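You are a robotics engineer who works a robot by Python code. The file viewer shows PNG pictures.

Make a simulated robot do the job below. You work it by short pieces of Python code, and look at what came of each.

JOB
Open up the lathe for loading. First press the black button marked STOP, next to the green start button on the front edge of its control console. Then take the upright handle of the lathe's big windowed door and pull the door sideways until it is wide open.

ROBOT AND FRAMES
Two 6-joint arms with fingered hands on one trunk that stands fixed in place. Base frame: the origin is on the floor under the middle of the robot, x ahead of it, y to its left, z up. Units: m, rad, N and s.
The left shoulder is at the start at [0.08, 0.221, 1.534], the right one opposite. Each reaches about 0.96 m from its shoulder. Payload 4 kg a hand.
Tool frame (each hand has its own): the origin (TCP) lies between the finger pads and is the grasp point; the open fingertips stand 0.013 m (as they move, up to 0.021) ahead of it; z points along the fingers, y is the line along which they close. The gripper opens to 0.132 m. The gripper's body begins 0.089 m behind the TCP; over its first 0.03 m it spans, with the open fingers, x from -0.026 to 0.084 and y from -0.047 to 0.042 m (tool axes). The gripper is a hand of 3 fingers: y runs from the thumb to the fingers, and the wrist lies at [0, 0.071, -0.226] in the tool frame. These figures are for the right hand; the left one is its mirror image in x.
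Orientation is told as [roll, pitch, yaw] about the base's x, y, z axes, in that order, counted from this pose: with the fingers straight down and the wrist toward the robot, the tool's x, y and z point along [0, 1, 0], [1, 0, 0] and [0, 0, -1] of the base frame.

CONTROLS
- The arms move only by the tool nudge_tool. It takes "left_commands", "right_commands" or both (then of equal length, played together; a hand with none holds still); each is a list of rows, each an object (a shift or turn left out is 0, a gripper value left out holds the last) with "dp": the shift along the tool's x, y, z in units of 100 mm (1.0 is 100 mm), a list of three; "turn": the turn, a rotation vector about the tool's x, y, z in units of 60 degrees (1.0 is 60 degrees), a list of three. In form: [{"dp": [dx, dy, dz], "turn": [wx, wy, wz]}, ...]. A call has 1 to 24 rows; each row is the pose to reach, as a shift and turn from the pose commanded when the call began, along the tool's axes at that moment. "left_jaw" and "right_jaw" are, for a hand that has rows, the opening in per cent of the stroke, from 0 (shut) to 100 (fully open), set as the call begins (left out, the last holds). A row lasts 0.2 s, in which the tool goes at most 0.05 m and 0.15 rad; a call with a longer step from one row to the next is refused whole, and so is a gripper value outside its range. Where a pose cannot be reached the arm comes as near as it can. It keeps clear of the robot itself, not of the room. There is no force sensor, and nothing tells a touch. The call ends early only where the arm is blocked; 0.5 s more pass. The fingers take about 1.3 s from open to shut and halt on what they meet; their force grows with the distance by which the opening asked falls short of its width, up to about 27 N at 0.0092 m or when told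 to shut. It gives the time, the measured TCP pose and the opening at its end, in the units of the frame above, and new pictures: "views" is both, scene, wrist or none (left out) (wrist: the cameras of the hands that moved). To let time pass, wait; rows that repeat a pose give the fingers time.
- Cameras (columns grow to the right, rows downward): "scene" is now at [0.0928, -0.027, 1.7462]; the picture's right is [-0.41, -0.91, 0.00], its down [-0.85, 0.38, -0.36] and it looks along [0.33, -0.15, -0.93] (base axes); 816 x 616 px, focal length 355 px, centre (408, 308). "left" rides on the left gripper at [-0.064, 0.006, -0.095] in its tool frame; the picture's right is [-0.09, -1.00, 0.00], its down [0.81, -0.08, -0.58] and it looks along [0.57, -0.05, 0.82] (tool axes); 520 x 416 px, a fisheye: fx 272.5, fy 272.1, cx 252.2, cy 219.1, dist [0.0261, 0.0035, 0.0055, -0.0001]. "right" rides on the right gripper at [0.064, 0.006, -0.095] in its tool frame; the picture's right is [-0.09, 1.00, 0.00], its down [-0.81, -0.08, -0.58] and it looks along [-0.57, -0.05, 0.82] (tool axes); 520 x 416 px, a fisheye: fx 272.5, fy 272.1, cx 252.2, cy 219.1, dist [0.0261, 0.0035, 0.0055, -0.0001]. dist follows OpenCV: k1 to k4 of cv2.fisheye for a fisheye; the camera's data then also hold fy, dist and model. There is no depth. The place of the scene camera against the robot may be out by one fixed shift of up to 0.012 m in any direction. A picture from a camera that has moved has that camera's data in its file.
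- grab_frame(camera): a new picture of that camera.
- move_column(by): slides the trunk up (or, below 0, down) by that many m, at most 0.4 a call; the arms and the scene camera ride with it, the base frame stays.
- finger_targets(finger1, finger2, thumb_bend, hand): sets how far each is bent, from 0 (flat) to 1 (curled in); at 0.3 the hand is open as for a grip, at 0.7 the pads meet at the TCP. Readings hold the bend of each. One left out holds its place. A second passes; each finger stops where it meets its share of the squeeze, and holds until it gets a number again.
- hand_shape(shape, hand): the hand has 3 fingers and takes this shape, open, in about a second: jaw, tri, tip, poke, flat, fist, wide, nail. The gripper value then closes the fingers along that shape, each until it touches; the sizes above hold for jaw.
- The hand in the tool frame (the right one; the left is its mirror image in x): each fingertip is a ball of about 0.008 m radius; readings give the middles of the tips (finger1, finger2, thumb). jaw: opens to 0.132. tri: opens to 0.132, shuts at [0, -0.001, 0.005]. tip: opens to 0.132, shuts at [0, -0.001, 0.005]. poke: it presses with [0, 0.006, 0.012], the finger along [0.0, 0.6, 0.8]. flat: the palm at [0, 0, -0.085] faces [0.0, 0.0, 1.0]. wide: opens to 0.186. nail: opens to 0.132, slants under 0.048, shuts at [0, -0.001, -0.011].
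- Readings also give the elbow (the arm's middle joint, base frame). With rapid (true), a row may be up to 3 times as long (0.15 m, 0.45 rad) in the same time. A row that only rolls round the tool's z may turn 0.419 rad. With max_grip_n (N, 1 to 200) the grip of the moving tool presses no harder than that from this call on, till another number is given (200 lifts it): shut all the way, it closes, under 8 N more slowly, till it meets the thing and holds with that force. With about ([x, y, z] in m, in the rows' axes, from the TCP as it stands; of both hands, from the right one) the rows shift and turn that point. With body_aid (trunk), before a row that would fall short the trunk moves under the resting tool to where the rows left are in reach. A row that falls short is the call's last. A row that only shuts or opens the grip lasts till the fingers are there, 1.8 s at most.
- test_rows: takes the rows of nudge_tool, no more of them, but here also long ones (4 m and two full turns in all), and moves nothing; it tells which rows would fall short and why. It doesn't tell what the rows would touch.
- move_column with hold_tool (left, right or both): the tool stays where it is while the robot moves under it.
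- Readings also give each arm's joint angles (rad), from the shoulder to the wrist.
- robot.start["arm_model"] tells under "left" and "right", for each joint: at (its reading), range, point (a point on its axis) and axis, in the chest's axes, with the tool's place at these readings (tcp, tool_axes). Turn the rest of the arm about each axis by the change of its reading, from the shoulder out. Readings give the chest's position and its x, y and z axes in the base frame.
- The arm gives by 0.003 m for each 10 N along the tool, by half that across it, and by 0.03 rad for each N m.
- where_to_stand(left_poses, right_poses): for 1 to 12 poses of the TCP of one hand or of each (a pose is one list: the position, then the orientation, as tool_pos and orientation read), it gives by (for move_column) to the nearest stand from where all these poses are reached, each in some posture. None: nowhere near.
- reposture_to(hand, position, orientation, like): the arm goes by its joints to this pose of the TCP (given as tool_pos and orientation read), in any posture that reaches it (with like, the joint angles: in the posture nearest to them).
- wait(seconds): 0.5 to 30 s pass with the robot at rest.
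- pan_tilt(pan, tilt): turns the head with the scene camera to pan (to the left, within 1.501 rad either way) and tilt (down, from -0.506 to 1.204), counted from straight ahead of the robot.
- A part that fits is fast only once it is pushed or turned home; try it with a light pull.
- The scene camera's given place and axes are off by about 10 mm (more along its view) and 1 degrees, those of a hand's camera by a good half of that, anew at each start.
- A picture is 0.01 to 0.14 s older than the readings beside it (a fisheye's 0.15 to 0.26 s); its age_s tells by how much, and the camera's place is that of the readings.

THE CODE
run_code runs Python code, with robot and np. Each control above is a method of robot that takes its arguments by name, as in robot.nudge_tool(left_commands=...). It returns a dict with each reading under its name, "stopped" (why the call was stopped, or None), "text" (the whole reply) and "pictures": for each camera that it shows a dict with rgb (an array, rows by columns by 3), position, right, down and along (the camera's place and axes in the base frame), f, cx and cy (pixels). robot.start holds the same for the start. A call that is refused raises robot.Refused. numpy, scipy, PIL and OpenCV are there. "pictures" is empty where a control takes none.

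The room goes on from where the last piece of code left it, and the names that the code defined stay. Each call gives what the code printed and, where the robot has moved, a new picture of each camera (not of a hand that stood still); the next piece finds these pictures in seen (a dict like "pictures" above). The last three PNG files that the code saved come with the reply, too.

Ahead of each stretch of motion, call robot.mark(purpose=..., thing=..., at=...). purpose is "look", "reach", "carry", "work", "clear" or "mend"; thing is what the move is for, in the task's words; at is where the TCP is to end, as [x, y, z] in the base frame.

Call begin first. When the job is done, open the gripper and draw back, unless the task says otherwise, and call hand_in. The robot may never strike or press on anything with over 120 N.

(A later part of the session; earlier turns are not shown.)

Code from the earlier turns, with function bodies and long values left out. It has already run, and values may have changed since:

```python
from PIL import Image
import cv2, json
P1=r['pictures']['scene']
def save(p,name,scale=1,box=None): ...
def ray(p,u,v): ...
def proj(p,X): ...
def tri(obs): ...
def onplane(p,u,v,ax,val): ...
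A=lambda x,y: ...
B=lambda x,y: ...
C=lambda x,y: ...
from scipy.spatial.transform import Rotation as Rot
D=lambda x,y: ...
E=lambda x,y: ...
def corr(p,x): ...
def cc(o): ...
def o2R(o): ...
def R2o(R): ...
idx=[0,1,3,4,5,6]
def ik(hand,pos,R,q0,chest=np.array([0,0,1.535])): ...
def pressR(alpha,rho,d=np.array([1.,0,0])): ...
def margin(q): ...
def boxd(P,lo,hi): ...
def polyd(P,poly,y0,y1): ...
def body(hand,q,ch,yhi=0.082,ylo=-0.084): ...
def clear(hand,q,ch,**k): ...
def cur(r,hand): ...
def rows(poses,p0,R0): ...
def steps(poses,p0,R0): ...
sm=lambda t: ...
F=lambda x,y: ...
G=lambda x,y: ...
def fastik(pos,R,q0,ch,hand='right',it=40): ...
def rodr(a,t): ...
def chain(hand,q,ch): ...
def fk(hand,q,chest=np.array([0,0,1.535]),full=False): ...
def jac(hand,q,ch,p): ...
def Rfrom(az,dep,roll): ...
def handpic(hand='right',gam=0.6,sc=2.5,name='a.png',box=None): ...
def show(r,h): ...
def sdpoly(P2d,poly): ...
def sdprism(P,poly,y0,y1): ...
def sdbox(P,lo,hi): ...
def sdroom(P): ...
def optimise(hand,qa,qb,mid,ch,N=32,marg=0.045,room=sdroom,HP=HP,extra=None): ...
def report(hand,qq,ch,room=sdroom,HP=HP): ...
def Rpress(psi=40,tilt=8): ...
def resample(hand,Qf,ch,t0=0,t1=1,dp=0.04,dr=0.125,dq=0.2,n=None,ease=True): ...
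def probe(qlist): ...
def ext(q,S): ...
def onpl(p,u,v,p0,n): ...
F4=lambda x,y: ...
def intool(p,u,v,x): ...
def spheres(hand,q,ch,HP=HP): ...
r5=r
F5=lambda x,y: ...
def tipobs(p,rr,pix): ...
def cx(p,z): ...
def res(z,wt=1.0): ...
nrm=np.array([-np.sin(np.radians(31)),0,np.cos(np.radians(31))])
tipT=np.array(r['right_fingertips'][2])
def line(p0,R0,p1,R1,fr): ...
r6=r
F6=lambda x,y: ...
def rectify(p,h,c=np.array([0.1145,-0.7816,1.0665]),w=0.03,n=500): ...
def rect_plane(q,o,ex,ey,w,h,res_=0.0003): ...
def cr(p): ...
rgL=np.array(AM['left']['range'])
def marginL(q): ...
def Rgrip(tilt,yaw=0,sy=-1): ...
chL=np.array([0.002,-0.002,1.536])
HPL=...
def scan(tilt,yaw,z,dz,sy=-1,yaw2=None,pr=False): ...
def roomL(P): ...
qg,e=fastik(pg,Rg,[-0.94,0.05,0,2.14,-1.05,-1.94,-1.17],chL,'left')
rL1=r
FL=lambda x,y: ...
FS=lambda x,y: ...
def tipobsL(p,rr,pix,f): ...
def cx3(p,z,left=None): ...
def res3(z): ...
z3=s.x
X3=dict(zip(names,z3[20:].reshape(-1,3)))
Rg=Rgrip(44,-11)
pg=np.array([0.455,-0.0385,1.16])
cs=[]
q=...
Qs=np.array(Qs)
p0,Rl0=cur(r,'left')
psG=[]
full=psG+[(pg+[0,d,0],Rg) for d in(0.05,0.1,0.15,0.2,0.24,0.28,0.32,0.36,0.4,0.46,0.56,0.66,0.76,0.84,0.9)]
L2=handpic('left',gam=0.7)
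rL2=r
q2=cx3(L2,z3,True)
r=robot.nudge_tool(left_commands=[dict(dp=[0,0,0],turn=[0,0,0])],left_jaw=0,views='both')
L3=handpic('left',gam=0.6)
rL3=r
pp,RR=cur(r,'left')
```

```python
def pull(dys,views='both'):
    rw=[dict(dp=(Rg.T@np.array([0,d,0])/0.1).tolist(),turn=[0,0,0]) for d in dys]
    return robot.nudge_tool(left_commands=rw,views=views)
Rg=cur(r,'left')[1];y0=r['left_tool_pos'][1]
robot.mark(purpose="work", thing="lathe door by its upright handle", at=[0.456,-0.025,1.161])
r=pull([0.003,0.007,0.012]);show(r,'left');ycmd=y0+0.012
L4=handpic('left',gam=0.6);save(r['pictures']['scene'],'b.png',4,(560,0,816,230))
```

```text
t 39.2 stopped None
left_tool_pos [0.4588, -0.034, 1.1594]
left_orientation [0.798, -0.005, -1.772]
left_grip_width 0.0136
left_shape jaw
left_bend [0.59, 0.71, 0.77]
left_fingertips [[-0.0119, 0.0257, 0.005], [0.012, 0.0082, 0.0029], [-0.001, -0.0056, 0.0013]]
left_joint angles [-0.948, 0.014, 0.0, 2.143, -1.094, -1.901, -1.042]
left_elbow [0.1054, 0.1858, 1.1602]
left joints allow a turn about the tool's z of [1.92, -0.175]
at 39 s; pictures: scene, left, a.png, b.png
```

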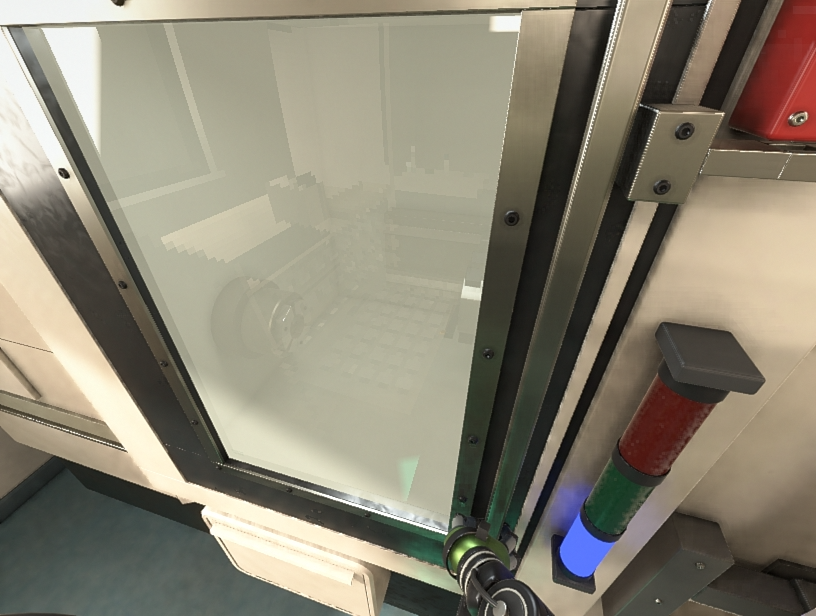

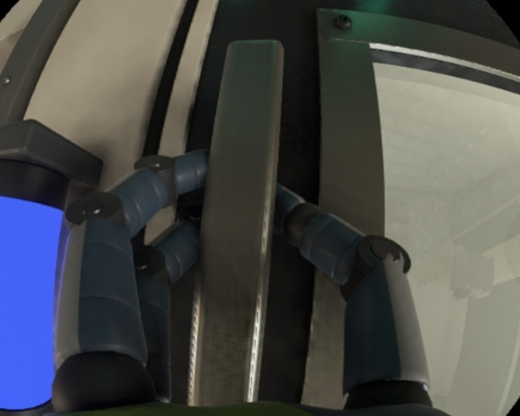

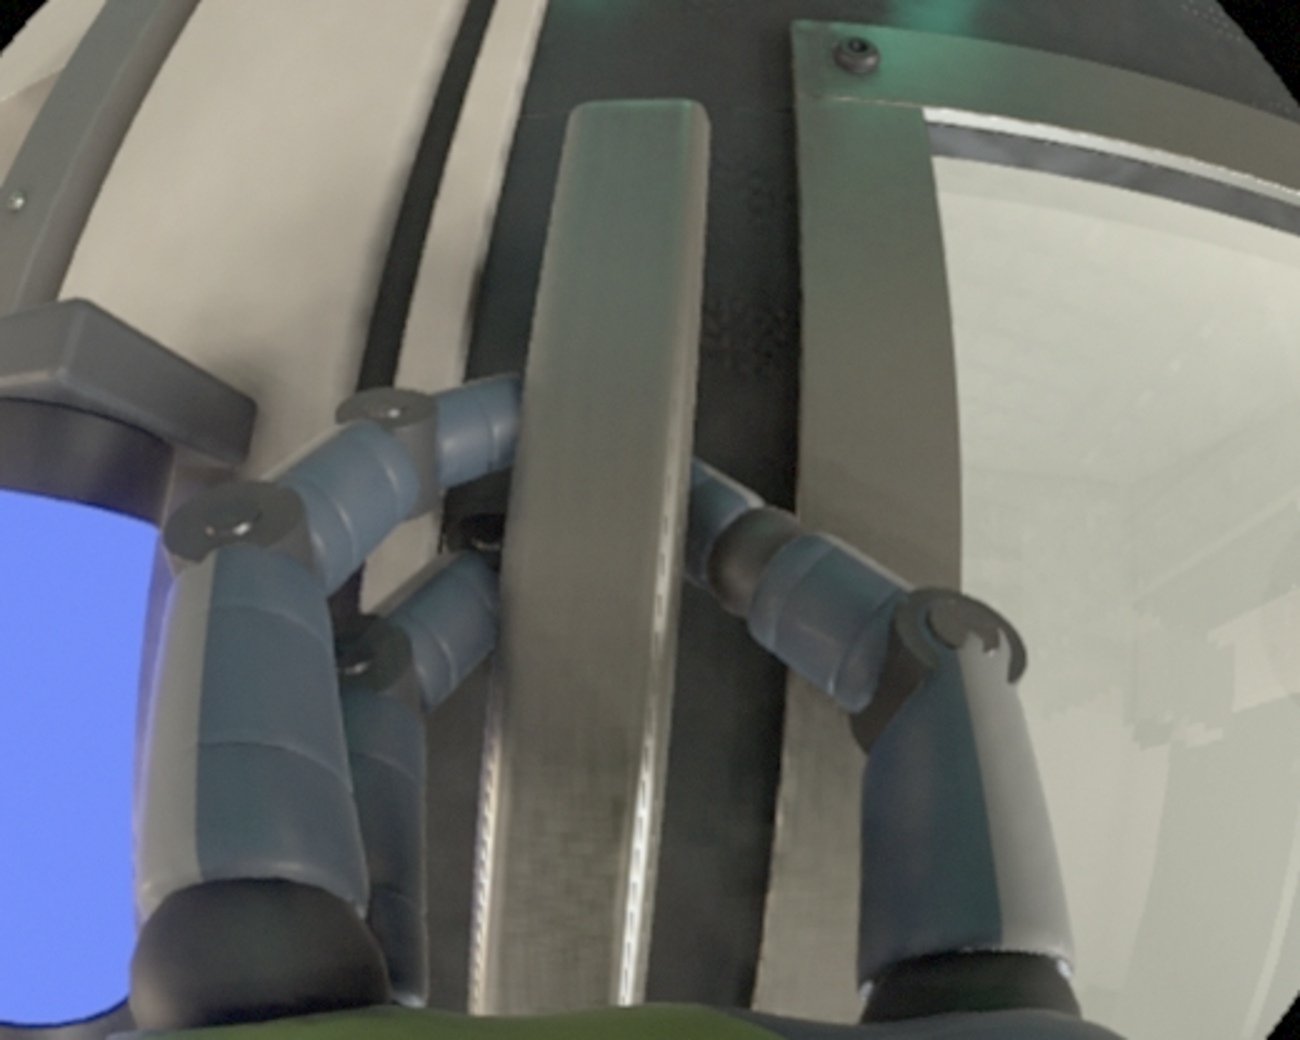

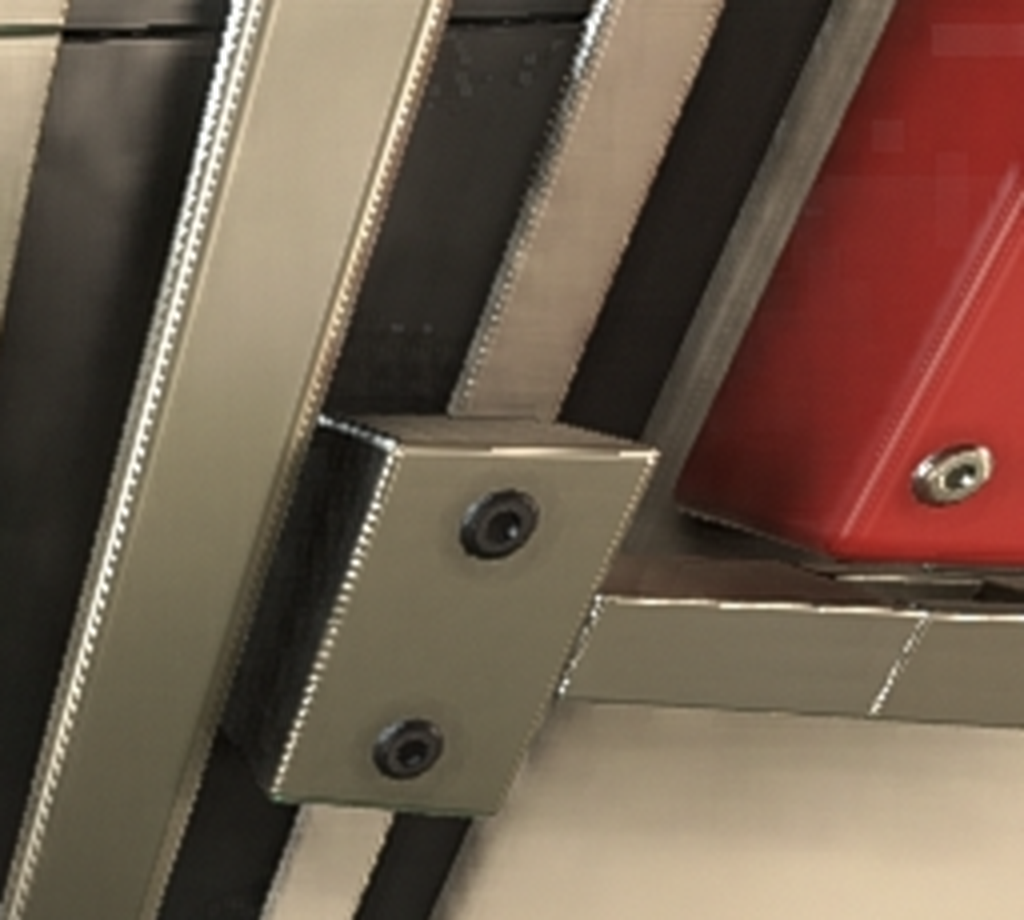

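```python
print(r['chest position'],r['chest axes'],rL3['chest position'],rL3['chest axes'],r['right_tool_pos'],rL3['right_tool_pos'])
Sa=rL3['pictures']['scene'];Sb=r['pictures']['scene']
print(Sa['position'],Sb['position'],Sa['along'],Sb['along'])
ia=rect_plane(cx3(Sa,z3),(0.478,0.03,1.83),(0,-1,0),(0,0,-1),0.24,0.25,0.0004);ib=rect_plane(cx3(Sb,z3),(0.478,0.03,1.83),(0,-1,0),(0,0,-1),0.24,0.25,0.0004)
Image.fromarray(np.vstack([ia,ib])).save('a.png')
save(P1,'b.png',8,(0,50,170,150))
save(Sb,'c.png',12,(725,110,816,185))
```

```text
[0.0037, -0.007, 1.5342] [[1.0, -0.0009, -0.0025], [0.0009, 1.0, 0.0051], [0.0025, -0.0051, 1.0]] [0.0016, -0.0026, 1.535] [[1.0, 0.0, -0.001], [0.0, 1.0, 0.0018], [0.001, -0.0018, 1.0]] [0.0904, -0.7282, 1.1799] [0.0903, -0.7276, 1.1807]
[0.1377 0.0294 1.8019] [0.1404 0.0231 1.8018] [ 0.7877  0.2438 -0.5658] [ 0.787   0.245  -0.5662]
at 39 s; pictures: a.png, b.png, c.png
```

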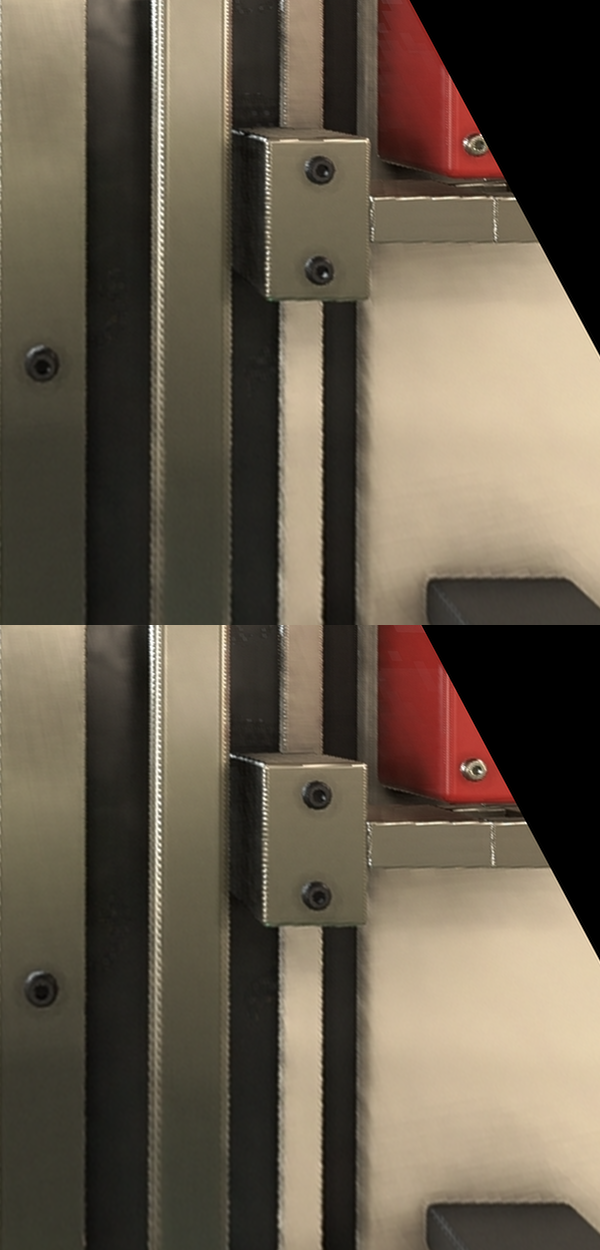

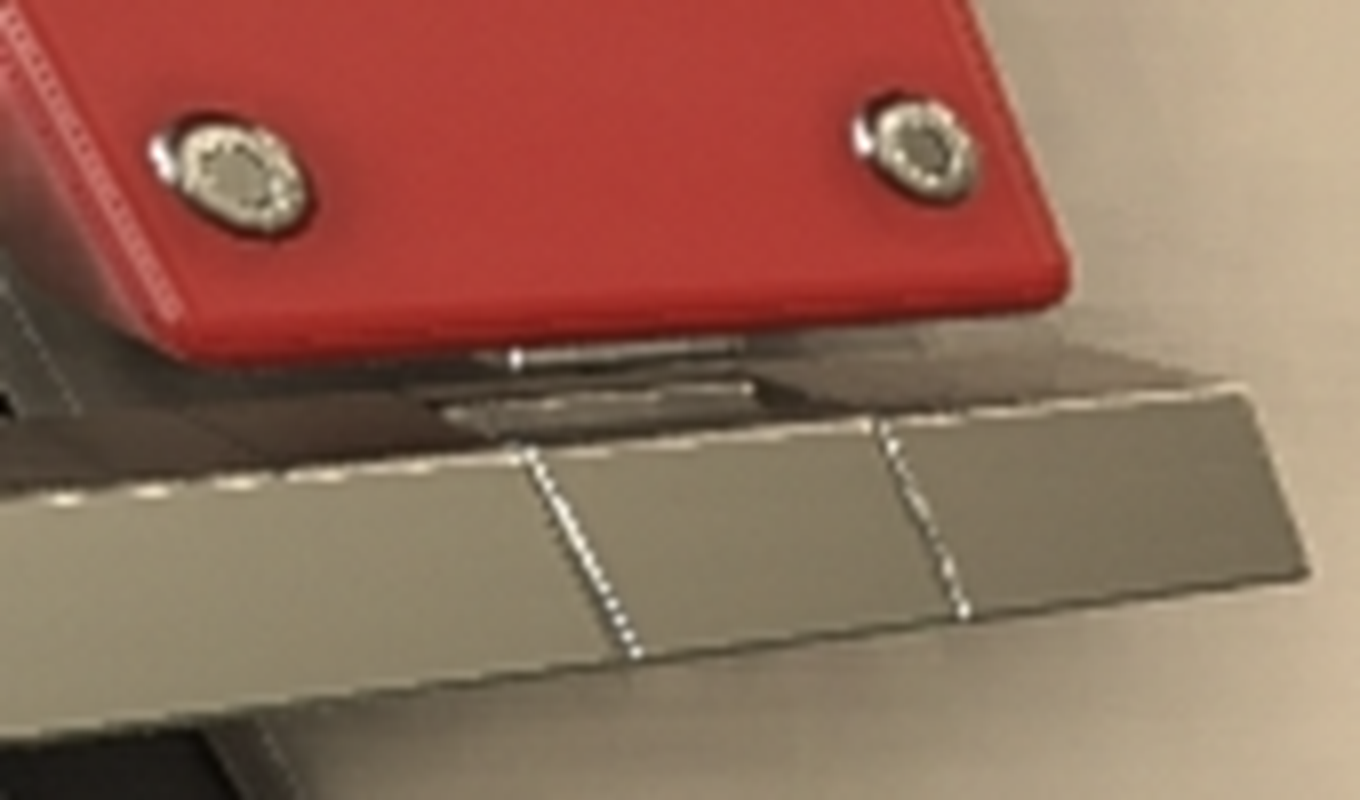

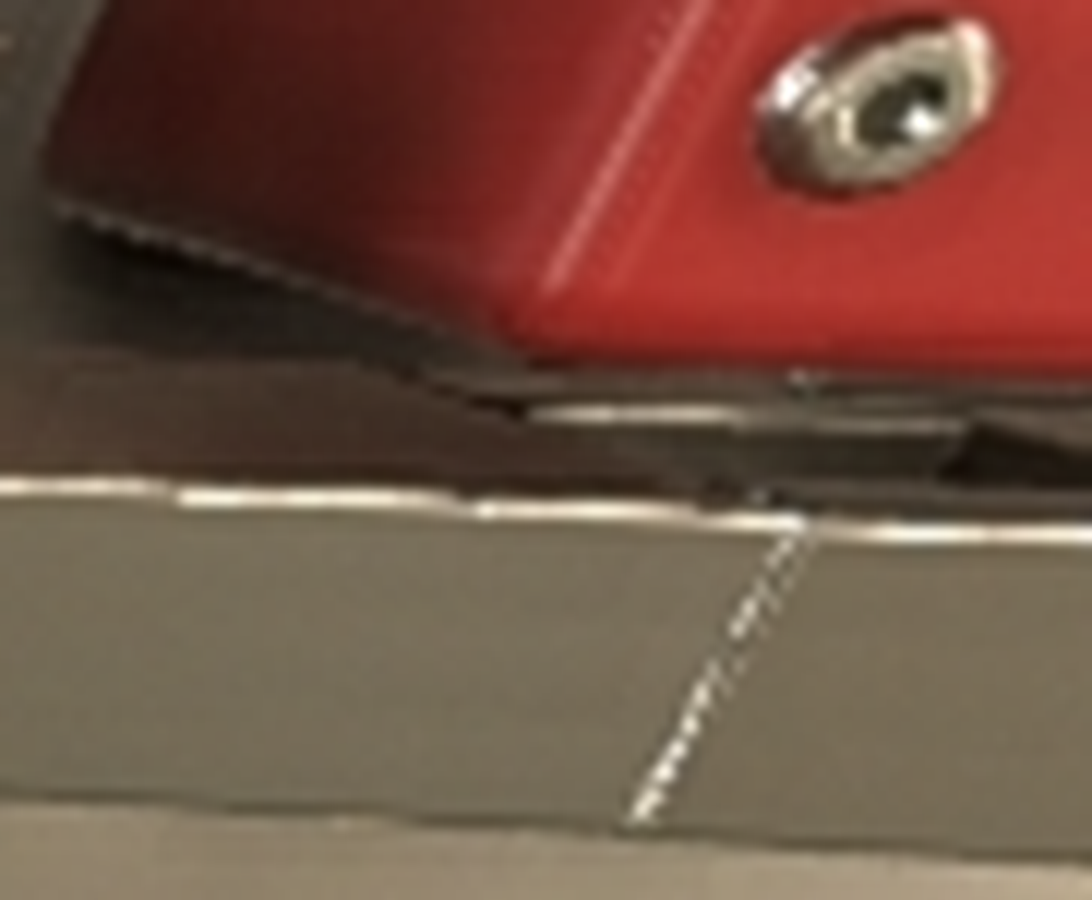

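```python
def give(hand,q,dp,Fdir,pt):
    q=np.array(q);p,R=fk(hand,q,chL);Jm=jac(hand,q,chL,p);Jt=jac(hand,q,chL,p+R@pt)
    return Jm,Jt[:3].T@Fdir
qp=[1.576,0.257,0,1.785,-0.086,-1.511,-1.991]
Jm,tau=give('right',qp,None,nrm,tipT)
dR=Rot.from_matrix(o2R([-0.474,-0.346,0.641])@o2R([-0.471,-0.358,0.643]).T).as_rotvec()
print('press tau/F',tau,'dq',np.linalg.solve(Jm,np.r_[-0.0039,0.0004,0.0049,0.2*dR]))
Jm,tau=give('left',r['left_joint angles'],None,np.array([0,-1.,0]),np.array([0,0.015,0]))
dR=Rot.from_matrix(cur(r,'left')[1]@cur(rL3,'left')[1].T).as_rotvec()
dp=np.array(r['left_tool_pos'])-np.array(rL3['left_tool_pos'])-[0,0.012,0]
print('pull tau/F',tau,'dq',np.linalg.solve(Jm,np.r_[dp,0.2*dR]),dp)
for n,x in dict(start=robot.start,hover5=r5,hover6=r6,L1=rL1,L3=rL3,now=r).items():print(n,x['chest position'],x['chest axes'][2])
```

```text
press tau/F [ 0.2885  0.483   0.3688 -0.1059  0.0918  0.0097] dq [ 0.0043 -0.0021  0.0173 -0.0061 -0.0053 -0.0052]
pull tau/F [-0.3731  0.3042  0.0001  0.1704  0.1391  0.0131] dq [-0.004   0.0164 -0.022   0.0086  0.0055  0.0052] [ 0.0029 -0.0088 -0.0016]
start [0.0004, -0.0006, 1.535] [0.0016, 0.0, 1.0]
hover5 [0.0008, -0.0032, 1.5364] [0.0009, -0.0011, 1.0]
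hover6 [0.0009, -0.0034, 1.5364] [0.001, -0.0012, 1.0]
L1 [-0.0, -0.002, 1.5363] [0.0005, -0.0013, 1.0]
L3 [0.0016, -0.0026, 1.535] [0.001, -0.0018, 1.0]
now [0.0037, -0.007, 1.5342] [0.0025, -0.0051, 1.0]
at 39 s; pictures: none, as the robot has not moved
```

```python
robot.mark(purpose="work", thing="lathe door by its upright handle", at=[0.456,-0.017,1.161])
r=pull([0.003,0.006,0.008]);show(r,'left');ycmd+=0.008;print(ycmd,r['chest position'],r['chest axes'][2])
L5=handpic('left',gam=0.6)
Sb=r['pictures']['scene'];ib=rect_plane(cx3(Sb,z3),(0.478,0.03,1.83),(0,-1,0),(0,0,-1),0.24,0.25,0.0004)
Image.fromarray(np.vstack([ia,ib])).save('b.png')
```

```text
t 40.1 stopped None
left_tool_pos [0.4585, -0.0303, 1.1613]
left_orientation [0.797, -0.007, -1.773]
left_grip_width 0.0142
left_shape jaw
left_bend [0.57, 0.69, 0.77]
left_fingertips [[-0.0123, 0.03, 0.0043], [0.0124, 0.0099, 0.0041], [-0.0001, -0.0017, -0.0003]]
left_joint angles [-0.937, 0.002, 0.0, 2.159, -1.087, -1.892, -1.049]
left_elbow [0.1021, 0.1923, 1.1607]
left joints allow a turn about the tool's z of [1.92, -0.175]
-0.017199999999999997 [0.0044, -0.0107, 1.5352] [0.0029, -0.0069, 1.0]
at 40 s; pictures: scene, left, a.png, b.png
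```

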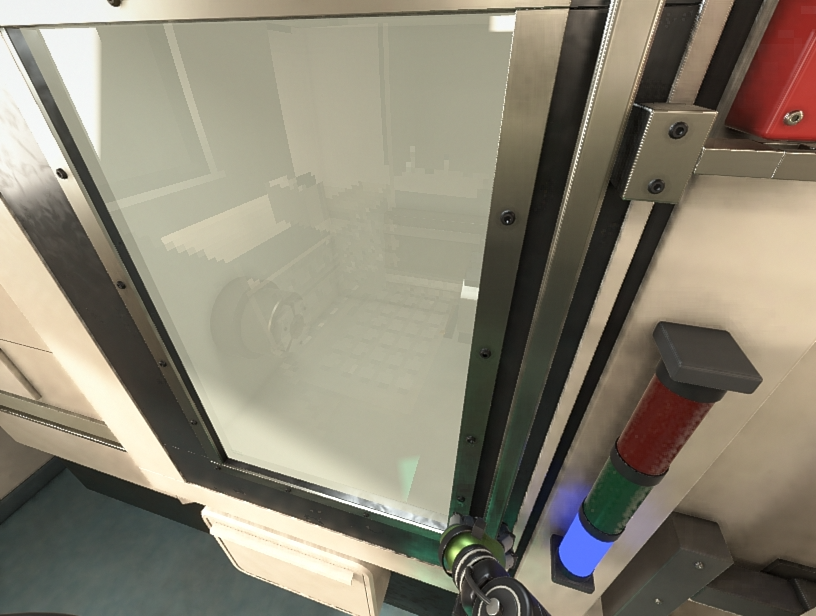

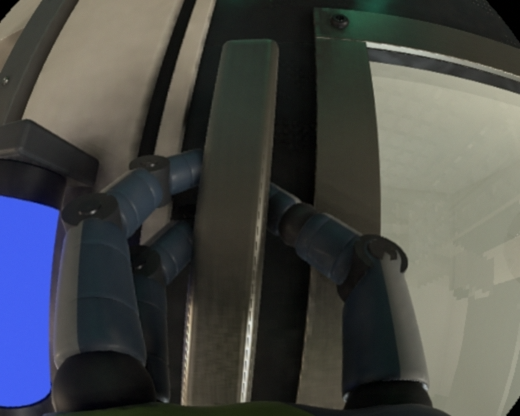

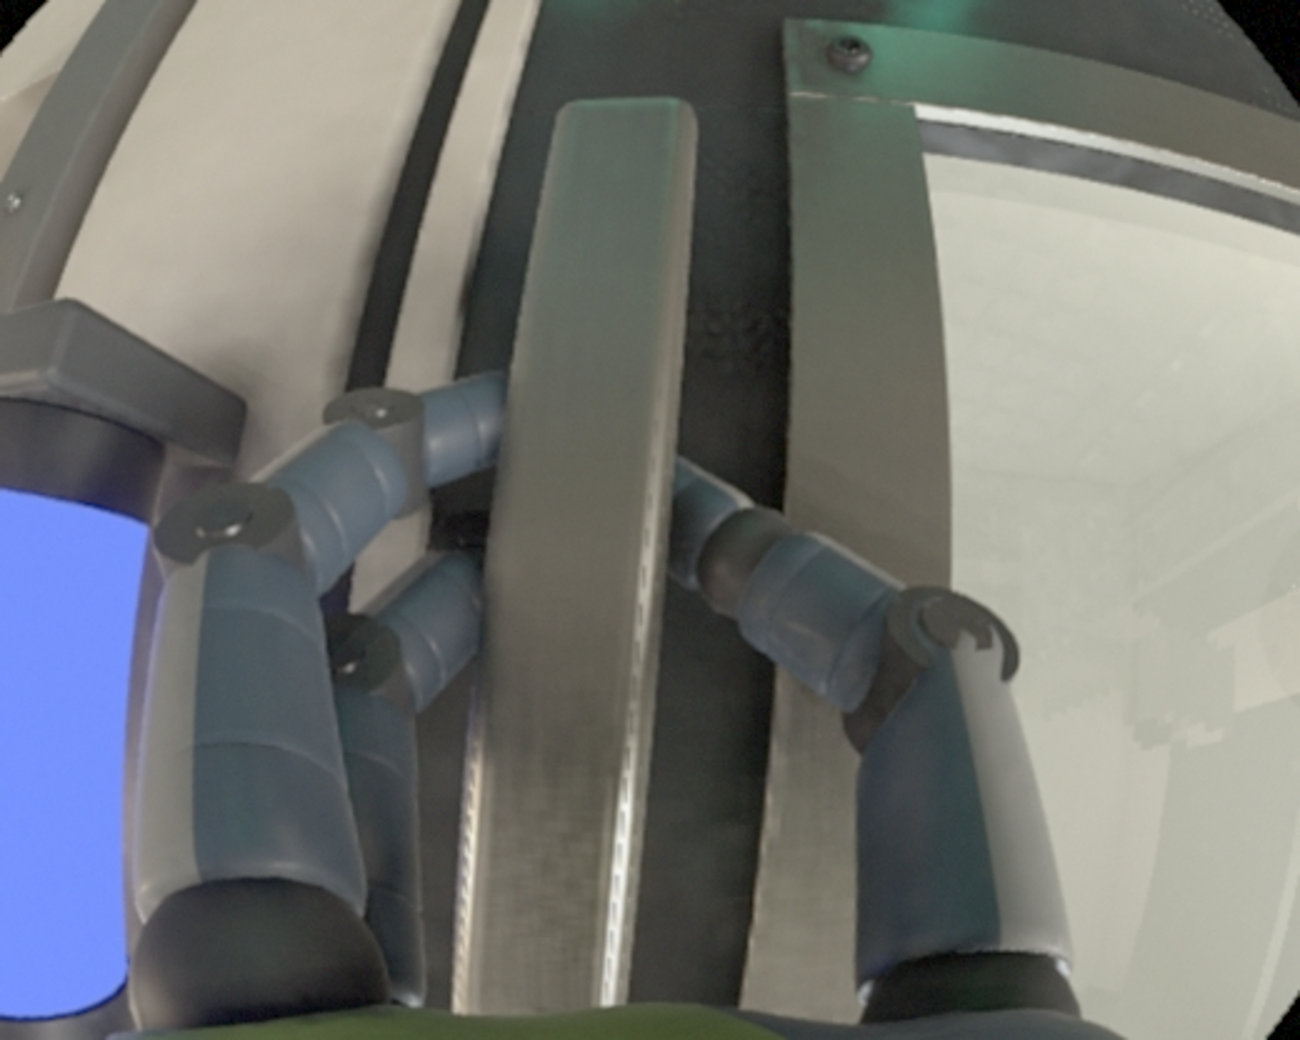

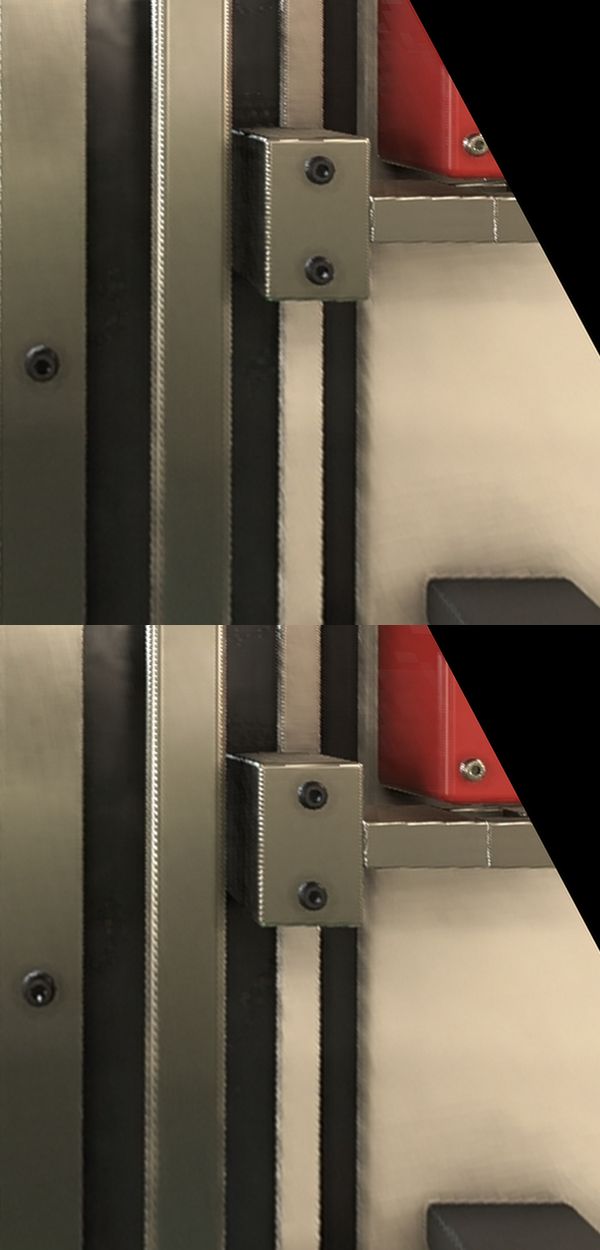

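```python
def doorshift(S,Sref=Sa):
    def pr(S,x,y0,z0,w,h): return rect_plane(cx3(S,z3),(x,y0,z0),(0,-1,0),(0,0,-1),w,h,0.0002).astype(np.float32).mean(2)
    out=[]
    for a in [(0.475,0.03,1.70,0.03,0.03),(0.48,-0.108,1.68,0.02,0.04)]:
        A_,B_=pr(Sref,*a),pr(S,*a);w=np.eye(2,3,dtype=np.float32)
        A_=np.tile(A_.mean(0),(20,1));B_=np.tile(B_.mean(0),(20,1))
        best=min((np.std((A_[0,25:-25]-A_[0].mean())/A_[0].std()-(np.interp(np.arange(A_.shape[1])+s,np.arange(A_.shape[1]),B_[0])[25:-25]-B_[0].mean())/B_[0].std()),s) for s in np.arange(-24,24,0.25))
        out.append(-best[1]*0.2)
    return out
print('door, frame shift mm',doorshift(Sb))
def gap(L):
    q=cx3(L,z3,True);im=rect_plane(q,(0.48,-0.06,1.10),(0,-1,0),(0,0,-1),0.08,0.04,0.0001).astype(float).mean((0,2))
    g=np.abs(np.gradient(cv2.GaussianBlur(im[None],(0,0),4)[0]));pk=[i for i in range(5,len(g)-5) if g[i]==g[max(0,i-40):i+40].max() and g[i]>0.25*g.max()]
    return [round(-60-i*0.1,1) for i in pk]
for n,L in dict(L2=L2,L3=L3,L4=L4,L5=L5).items():print(n,gap(L))
```

```text
door, frame shift mm [np.float64(0.9), np.float64(-0.25)]
L2 [-63.6, -81.1, -98.8, -110.2]
L3 [-64.4, -82.2, -100.1, -111.7]
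L4 [-65.7, -81.0, -98.9, -109.9]
L5 [-67.0, -81.4, -99.7, -111.4]
at 40 s; pictures: none, as the robot has not moved
```

```python
for n,x in dict(L1=rL1,L2=rL2,L3=rL3,now=r).items():print(n,x['right_tool_pos'],x['right_joint angles'],x['right_elbow'],x['chest position'])
def fkc(hand,x):
    Rc=np.array(x['chest axes']).T;p,R=fk(hand,np.array(x[hand+'_joint angles']),np.zeros(3));return np.array(x['chest position'])+Rc@p
for n,x in dict(start=robot.start,h5=r5,h6=r6,L1=rL1,L2=rL2,L3=rL3,now=r).items():print(n,'L',fkc('left',x)-x['left_tool_pos'],'R',fkc('right',x)-x['right_tool_pos'])
q3=np.array(rL3['left_joint angles']);p3,R3=fk('left',q3,chL)
for d,qm in((0.012,[-0.948,0.014,0.0,2.143,-1.094,-1.901,-1.042]),(0.02,r['left_joint angles'])):
    qc,e=fastik(p3+[0,d,0],R3,q3,chL,'left');print(d,'meas-cmd (rigid trunk)',np.array(qm)-qc)
```

```text
L1 [0.0894, -0.7255, 1.1814] [1.693, 0.185, 0.0, 2.126, -0.058, -1.607, -2.007] [0.0691, -0.3275, 1.1742] [-0.0, -0.002, 1.5363]
L2 [0.0897, -0.7256, 1.1812] [1.693, 0.185, 0.0, 2.126, -0.058, -1.607, -2.007] [0.0691, -0.3275, 1.1742] [0.0004, -0.0024, 1.5363]
L3 [0.0903, -0.7276, 1.1807] [1.693, 0.185, 0.0, 2.126, -0.058, -1.607, -2.007] [0.0691, -0.3275, 1.1742] [0.0016, -0.0026, 1.535]
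now [0.0902, -0.7293, 1.1784] [1.698, 0.18, 0.0, 2.138, -0.052, -1.611, -2.011] [0.0691, -0.3247, 1.1741] [0.0044, -0.0107, 1.5352]
start L [-0.0043 -0.0009  0.0007] R [-0.0033 -0.0008  0.0008]
h5 L [-0.0019 -0.0018  0.002 ] R [-0.0026 -0.002   0.002 ]
h6 L [-0.002  -0.0021  0.002 ] R [-0.0028 -0.001   0.0015]
L1 L [-0.0034  0.0015  0.0017] R [-0.0033 -0.0011  0.0007]
L2 L [-0.004   0.0006  0.0016] R [-0.0033 -0.0012  0.0007]
L3 L [-0.0023 -0.0003  0.0002] R [-0.0028  0.0006 -0.0003]
now L [-0.0009 -0.0002 -0.0008] R [-0.0019 -0.0011  0.0002]
0.012 meas-cmd (rigid trunk) [ 0.0025  0.0037  0.     -0.0045  0.014   0.0091  0.0062]
0.02 meas-cmd (rigid trunk) [-0.0001  0.0081  0.     -0.007   0.0159  0.0089  0.0066]
at 40 s; pictures: none, as the robot has not moved
```

```python
r=robot.wait(seconds=1.0);show(r,'left');print(r['chest position'],r['chest axes'][2])
S=robot.grab_frame(camera='scene')['pictures']['scene'];print(doorshift(S))
L6=handpic('left',gam=0.6);print(gap(L6))
```

```text
t 41.1 stopped None
left_tool_pos [0.4592, -0.0286, 1.1603]
left_orientation [0.798, -0.007, -1.772]
left_grip_width 0.0144
left_shape jaw
left_bend [0.57, 0.69, 0.77]
left_fingertips [[-0.0123, 0.03, 0.0043], [0.0124, 0.0107, 0.0042], [-0.0001, -0.0017, -0.0003]]
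left_joint angles [-0.937, 0.0, 0.0, 2.161, -1.089, -1.892, -1.049]
left_elbow [0.1024, 0.1899, 1.1615]
[0.0046, -0.0106, 1.5352] [0.003, -0.0069, 1.0]
[np.float64(1.85), np.float64(-0.2)]
[-65.9, -79.5, -97.5, -109.6]
at 41 s; pictures: scene, a.png
```

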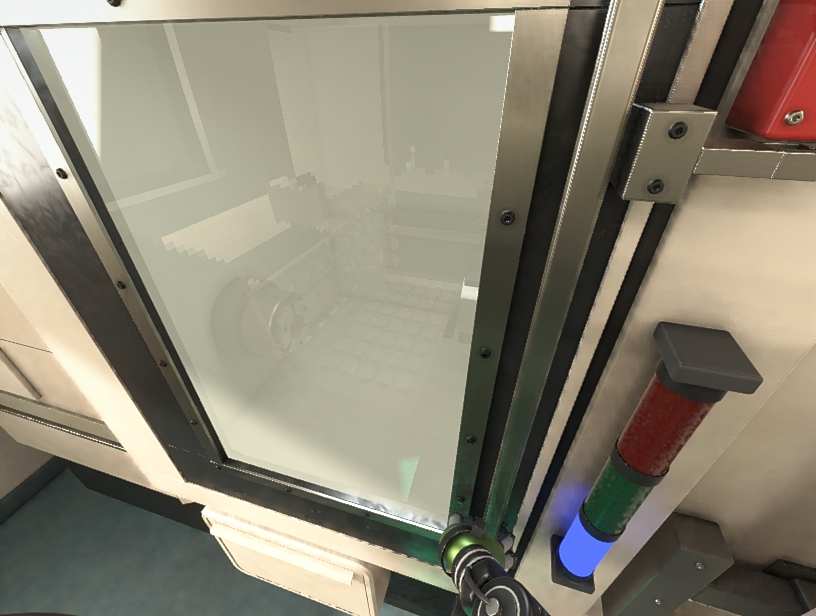

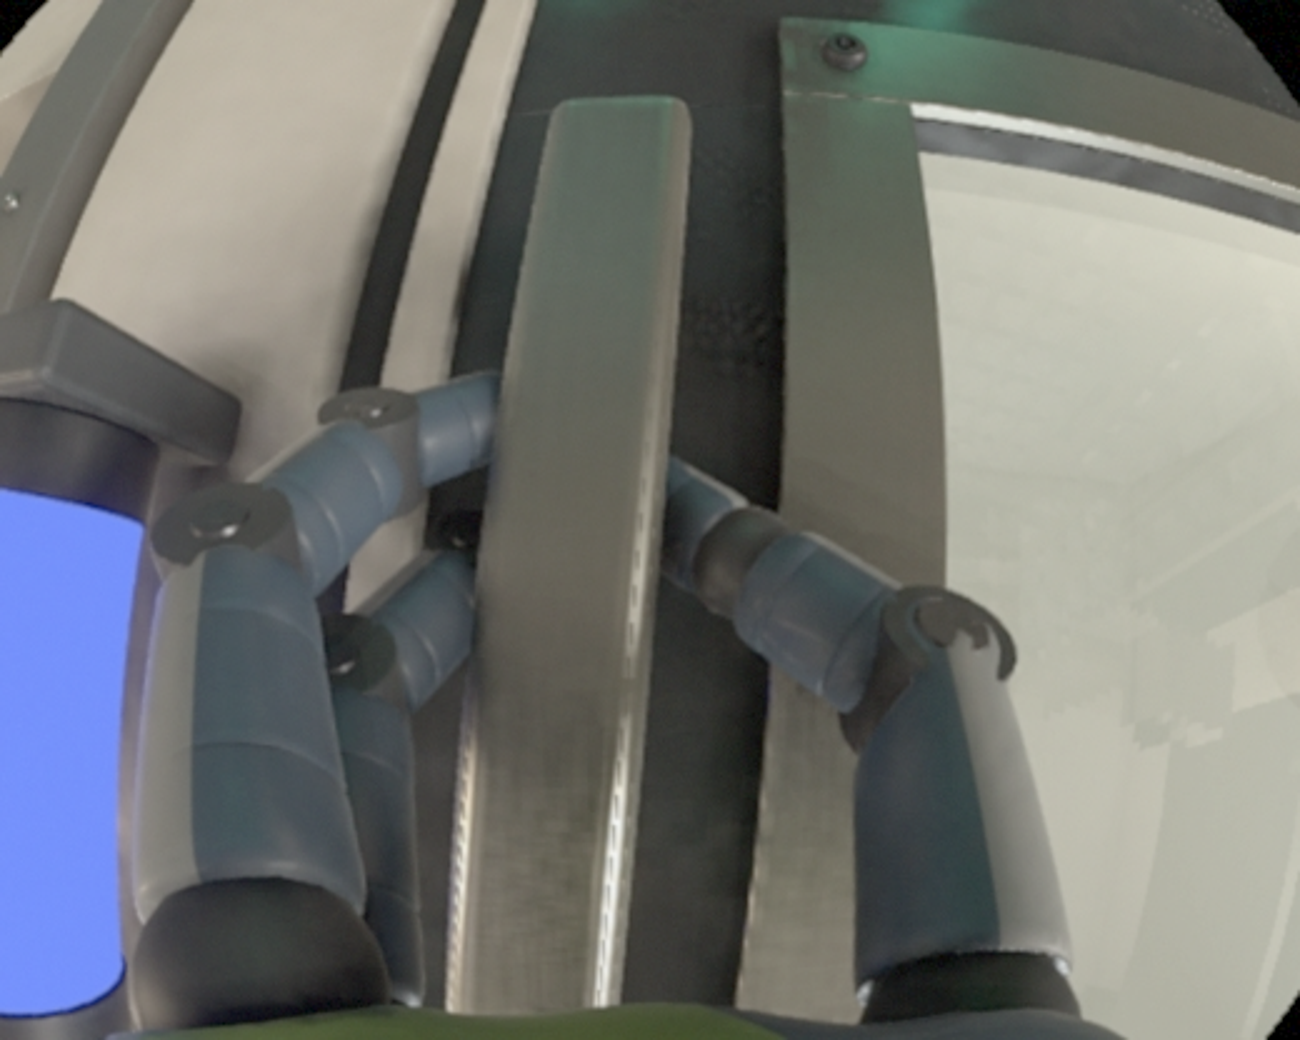

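```python
robot.mark(purpose="work", thing="lathe door by its upright handle", at=[0.456,-0.011,1.161])
r=pull([0.002,0.004,0.006]);show(r,'left');ycmd+=0.006;print(ycmd,r['chest position'],r['chest axes'][2])
print(doorshift(r['pictures']['scene']))
L7=handpic('left',gam=0.6);print(gap(L7))
```

```text
t 42.3 stopped None
left_tool_pos [0.4583, -0.0151, 1.1599]
left_orientation [0.798, -0.008, -1.767]
left_grip_width 0.0138
left_shape jaw
left_bend [0.58, 0.7, 0.77]
left_fingertips [[-0.013, 0.027, 0.0047], [0.012, 0.0089, 0.0026], [0.0004, -0.0032, 0.0002]]
left_joint angles [-0.922, -0.016, 0.0, 2.178, -1.087, -1.885, -1.059]
left_elbow [0.0989, 0.1948, 1.1568]
left joints allow a turn about the tool's z of [1.92, -0.175]
-0.011199999999999996 [0.0045, -0.0053, 1.5356] [0.0028, -0.0034, 1.0]
[np.float64(-2.9000000000000004), np.float64(-0.15000000000000002)]
[-63.9, -81.9, -108.7]
at 42 s; pictures: scene, left, a.png
```

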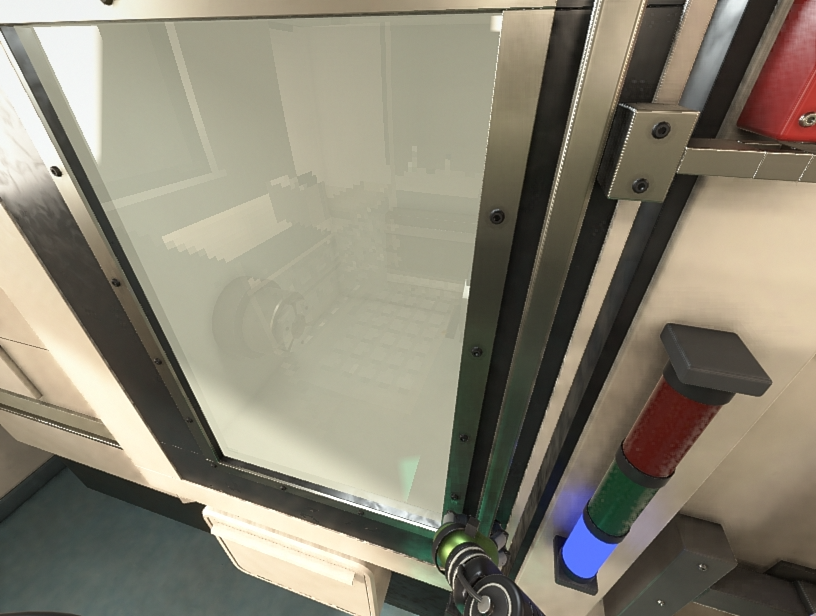

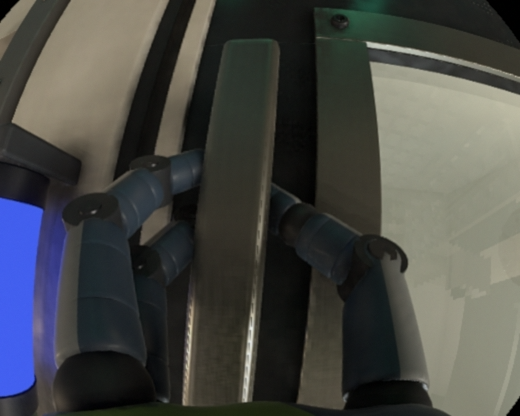

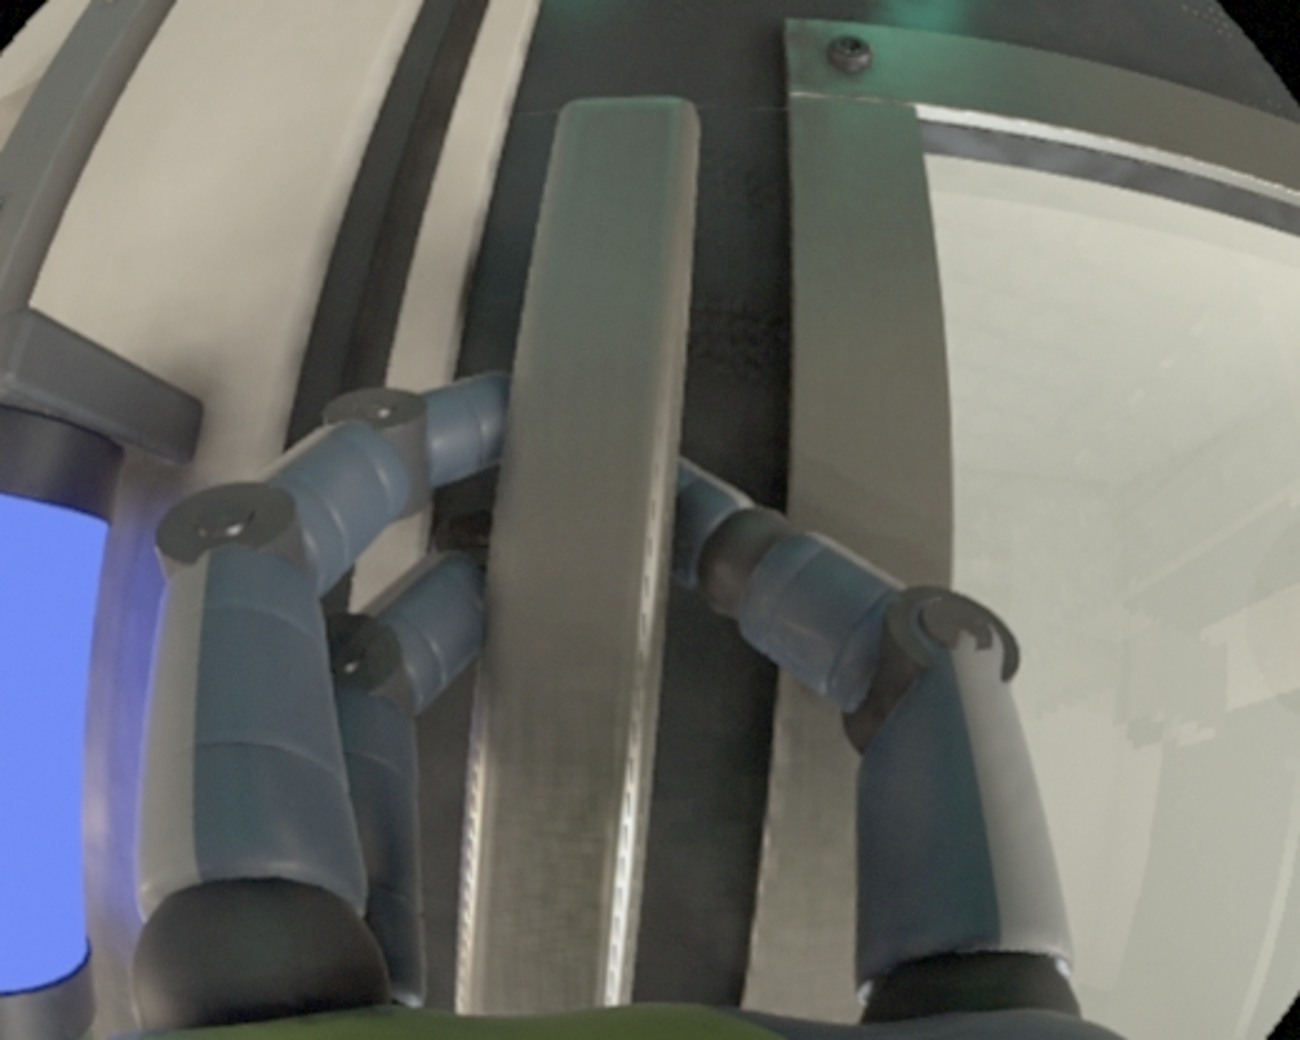

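```python
robot.mark(purpose="look", thing="lathe door's rail and end stop", at=r['left_tool_pos'])
rr=robot.pan_tilt(pan=0.8,tilt=0.45);S2=rr['pictures']['scene']
q=cx3(S2,z3);print(q['position'])
Image.fromarray(rect_plane(q,(0.5,2.0,2.2),(0,-1,0),(0,0,-1),2.0,1.6,0.0015)).save('a.png')
save(S2,'b.png',2)
```

```text
[0.1249 0.0723 1.8201]
at 44 s; pictures: scene, a.png, b.png
```

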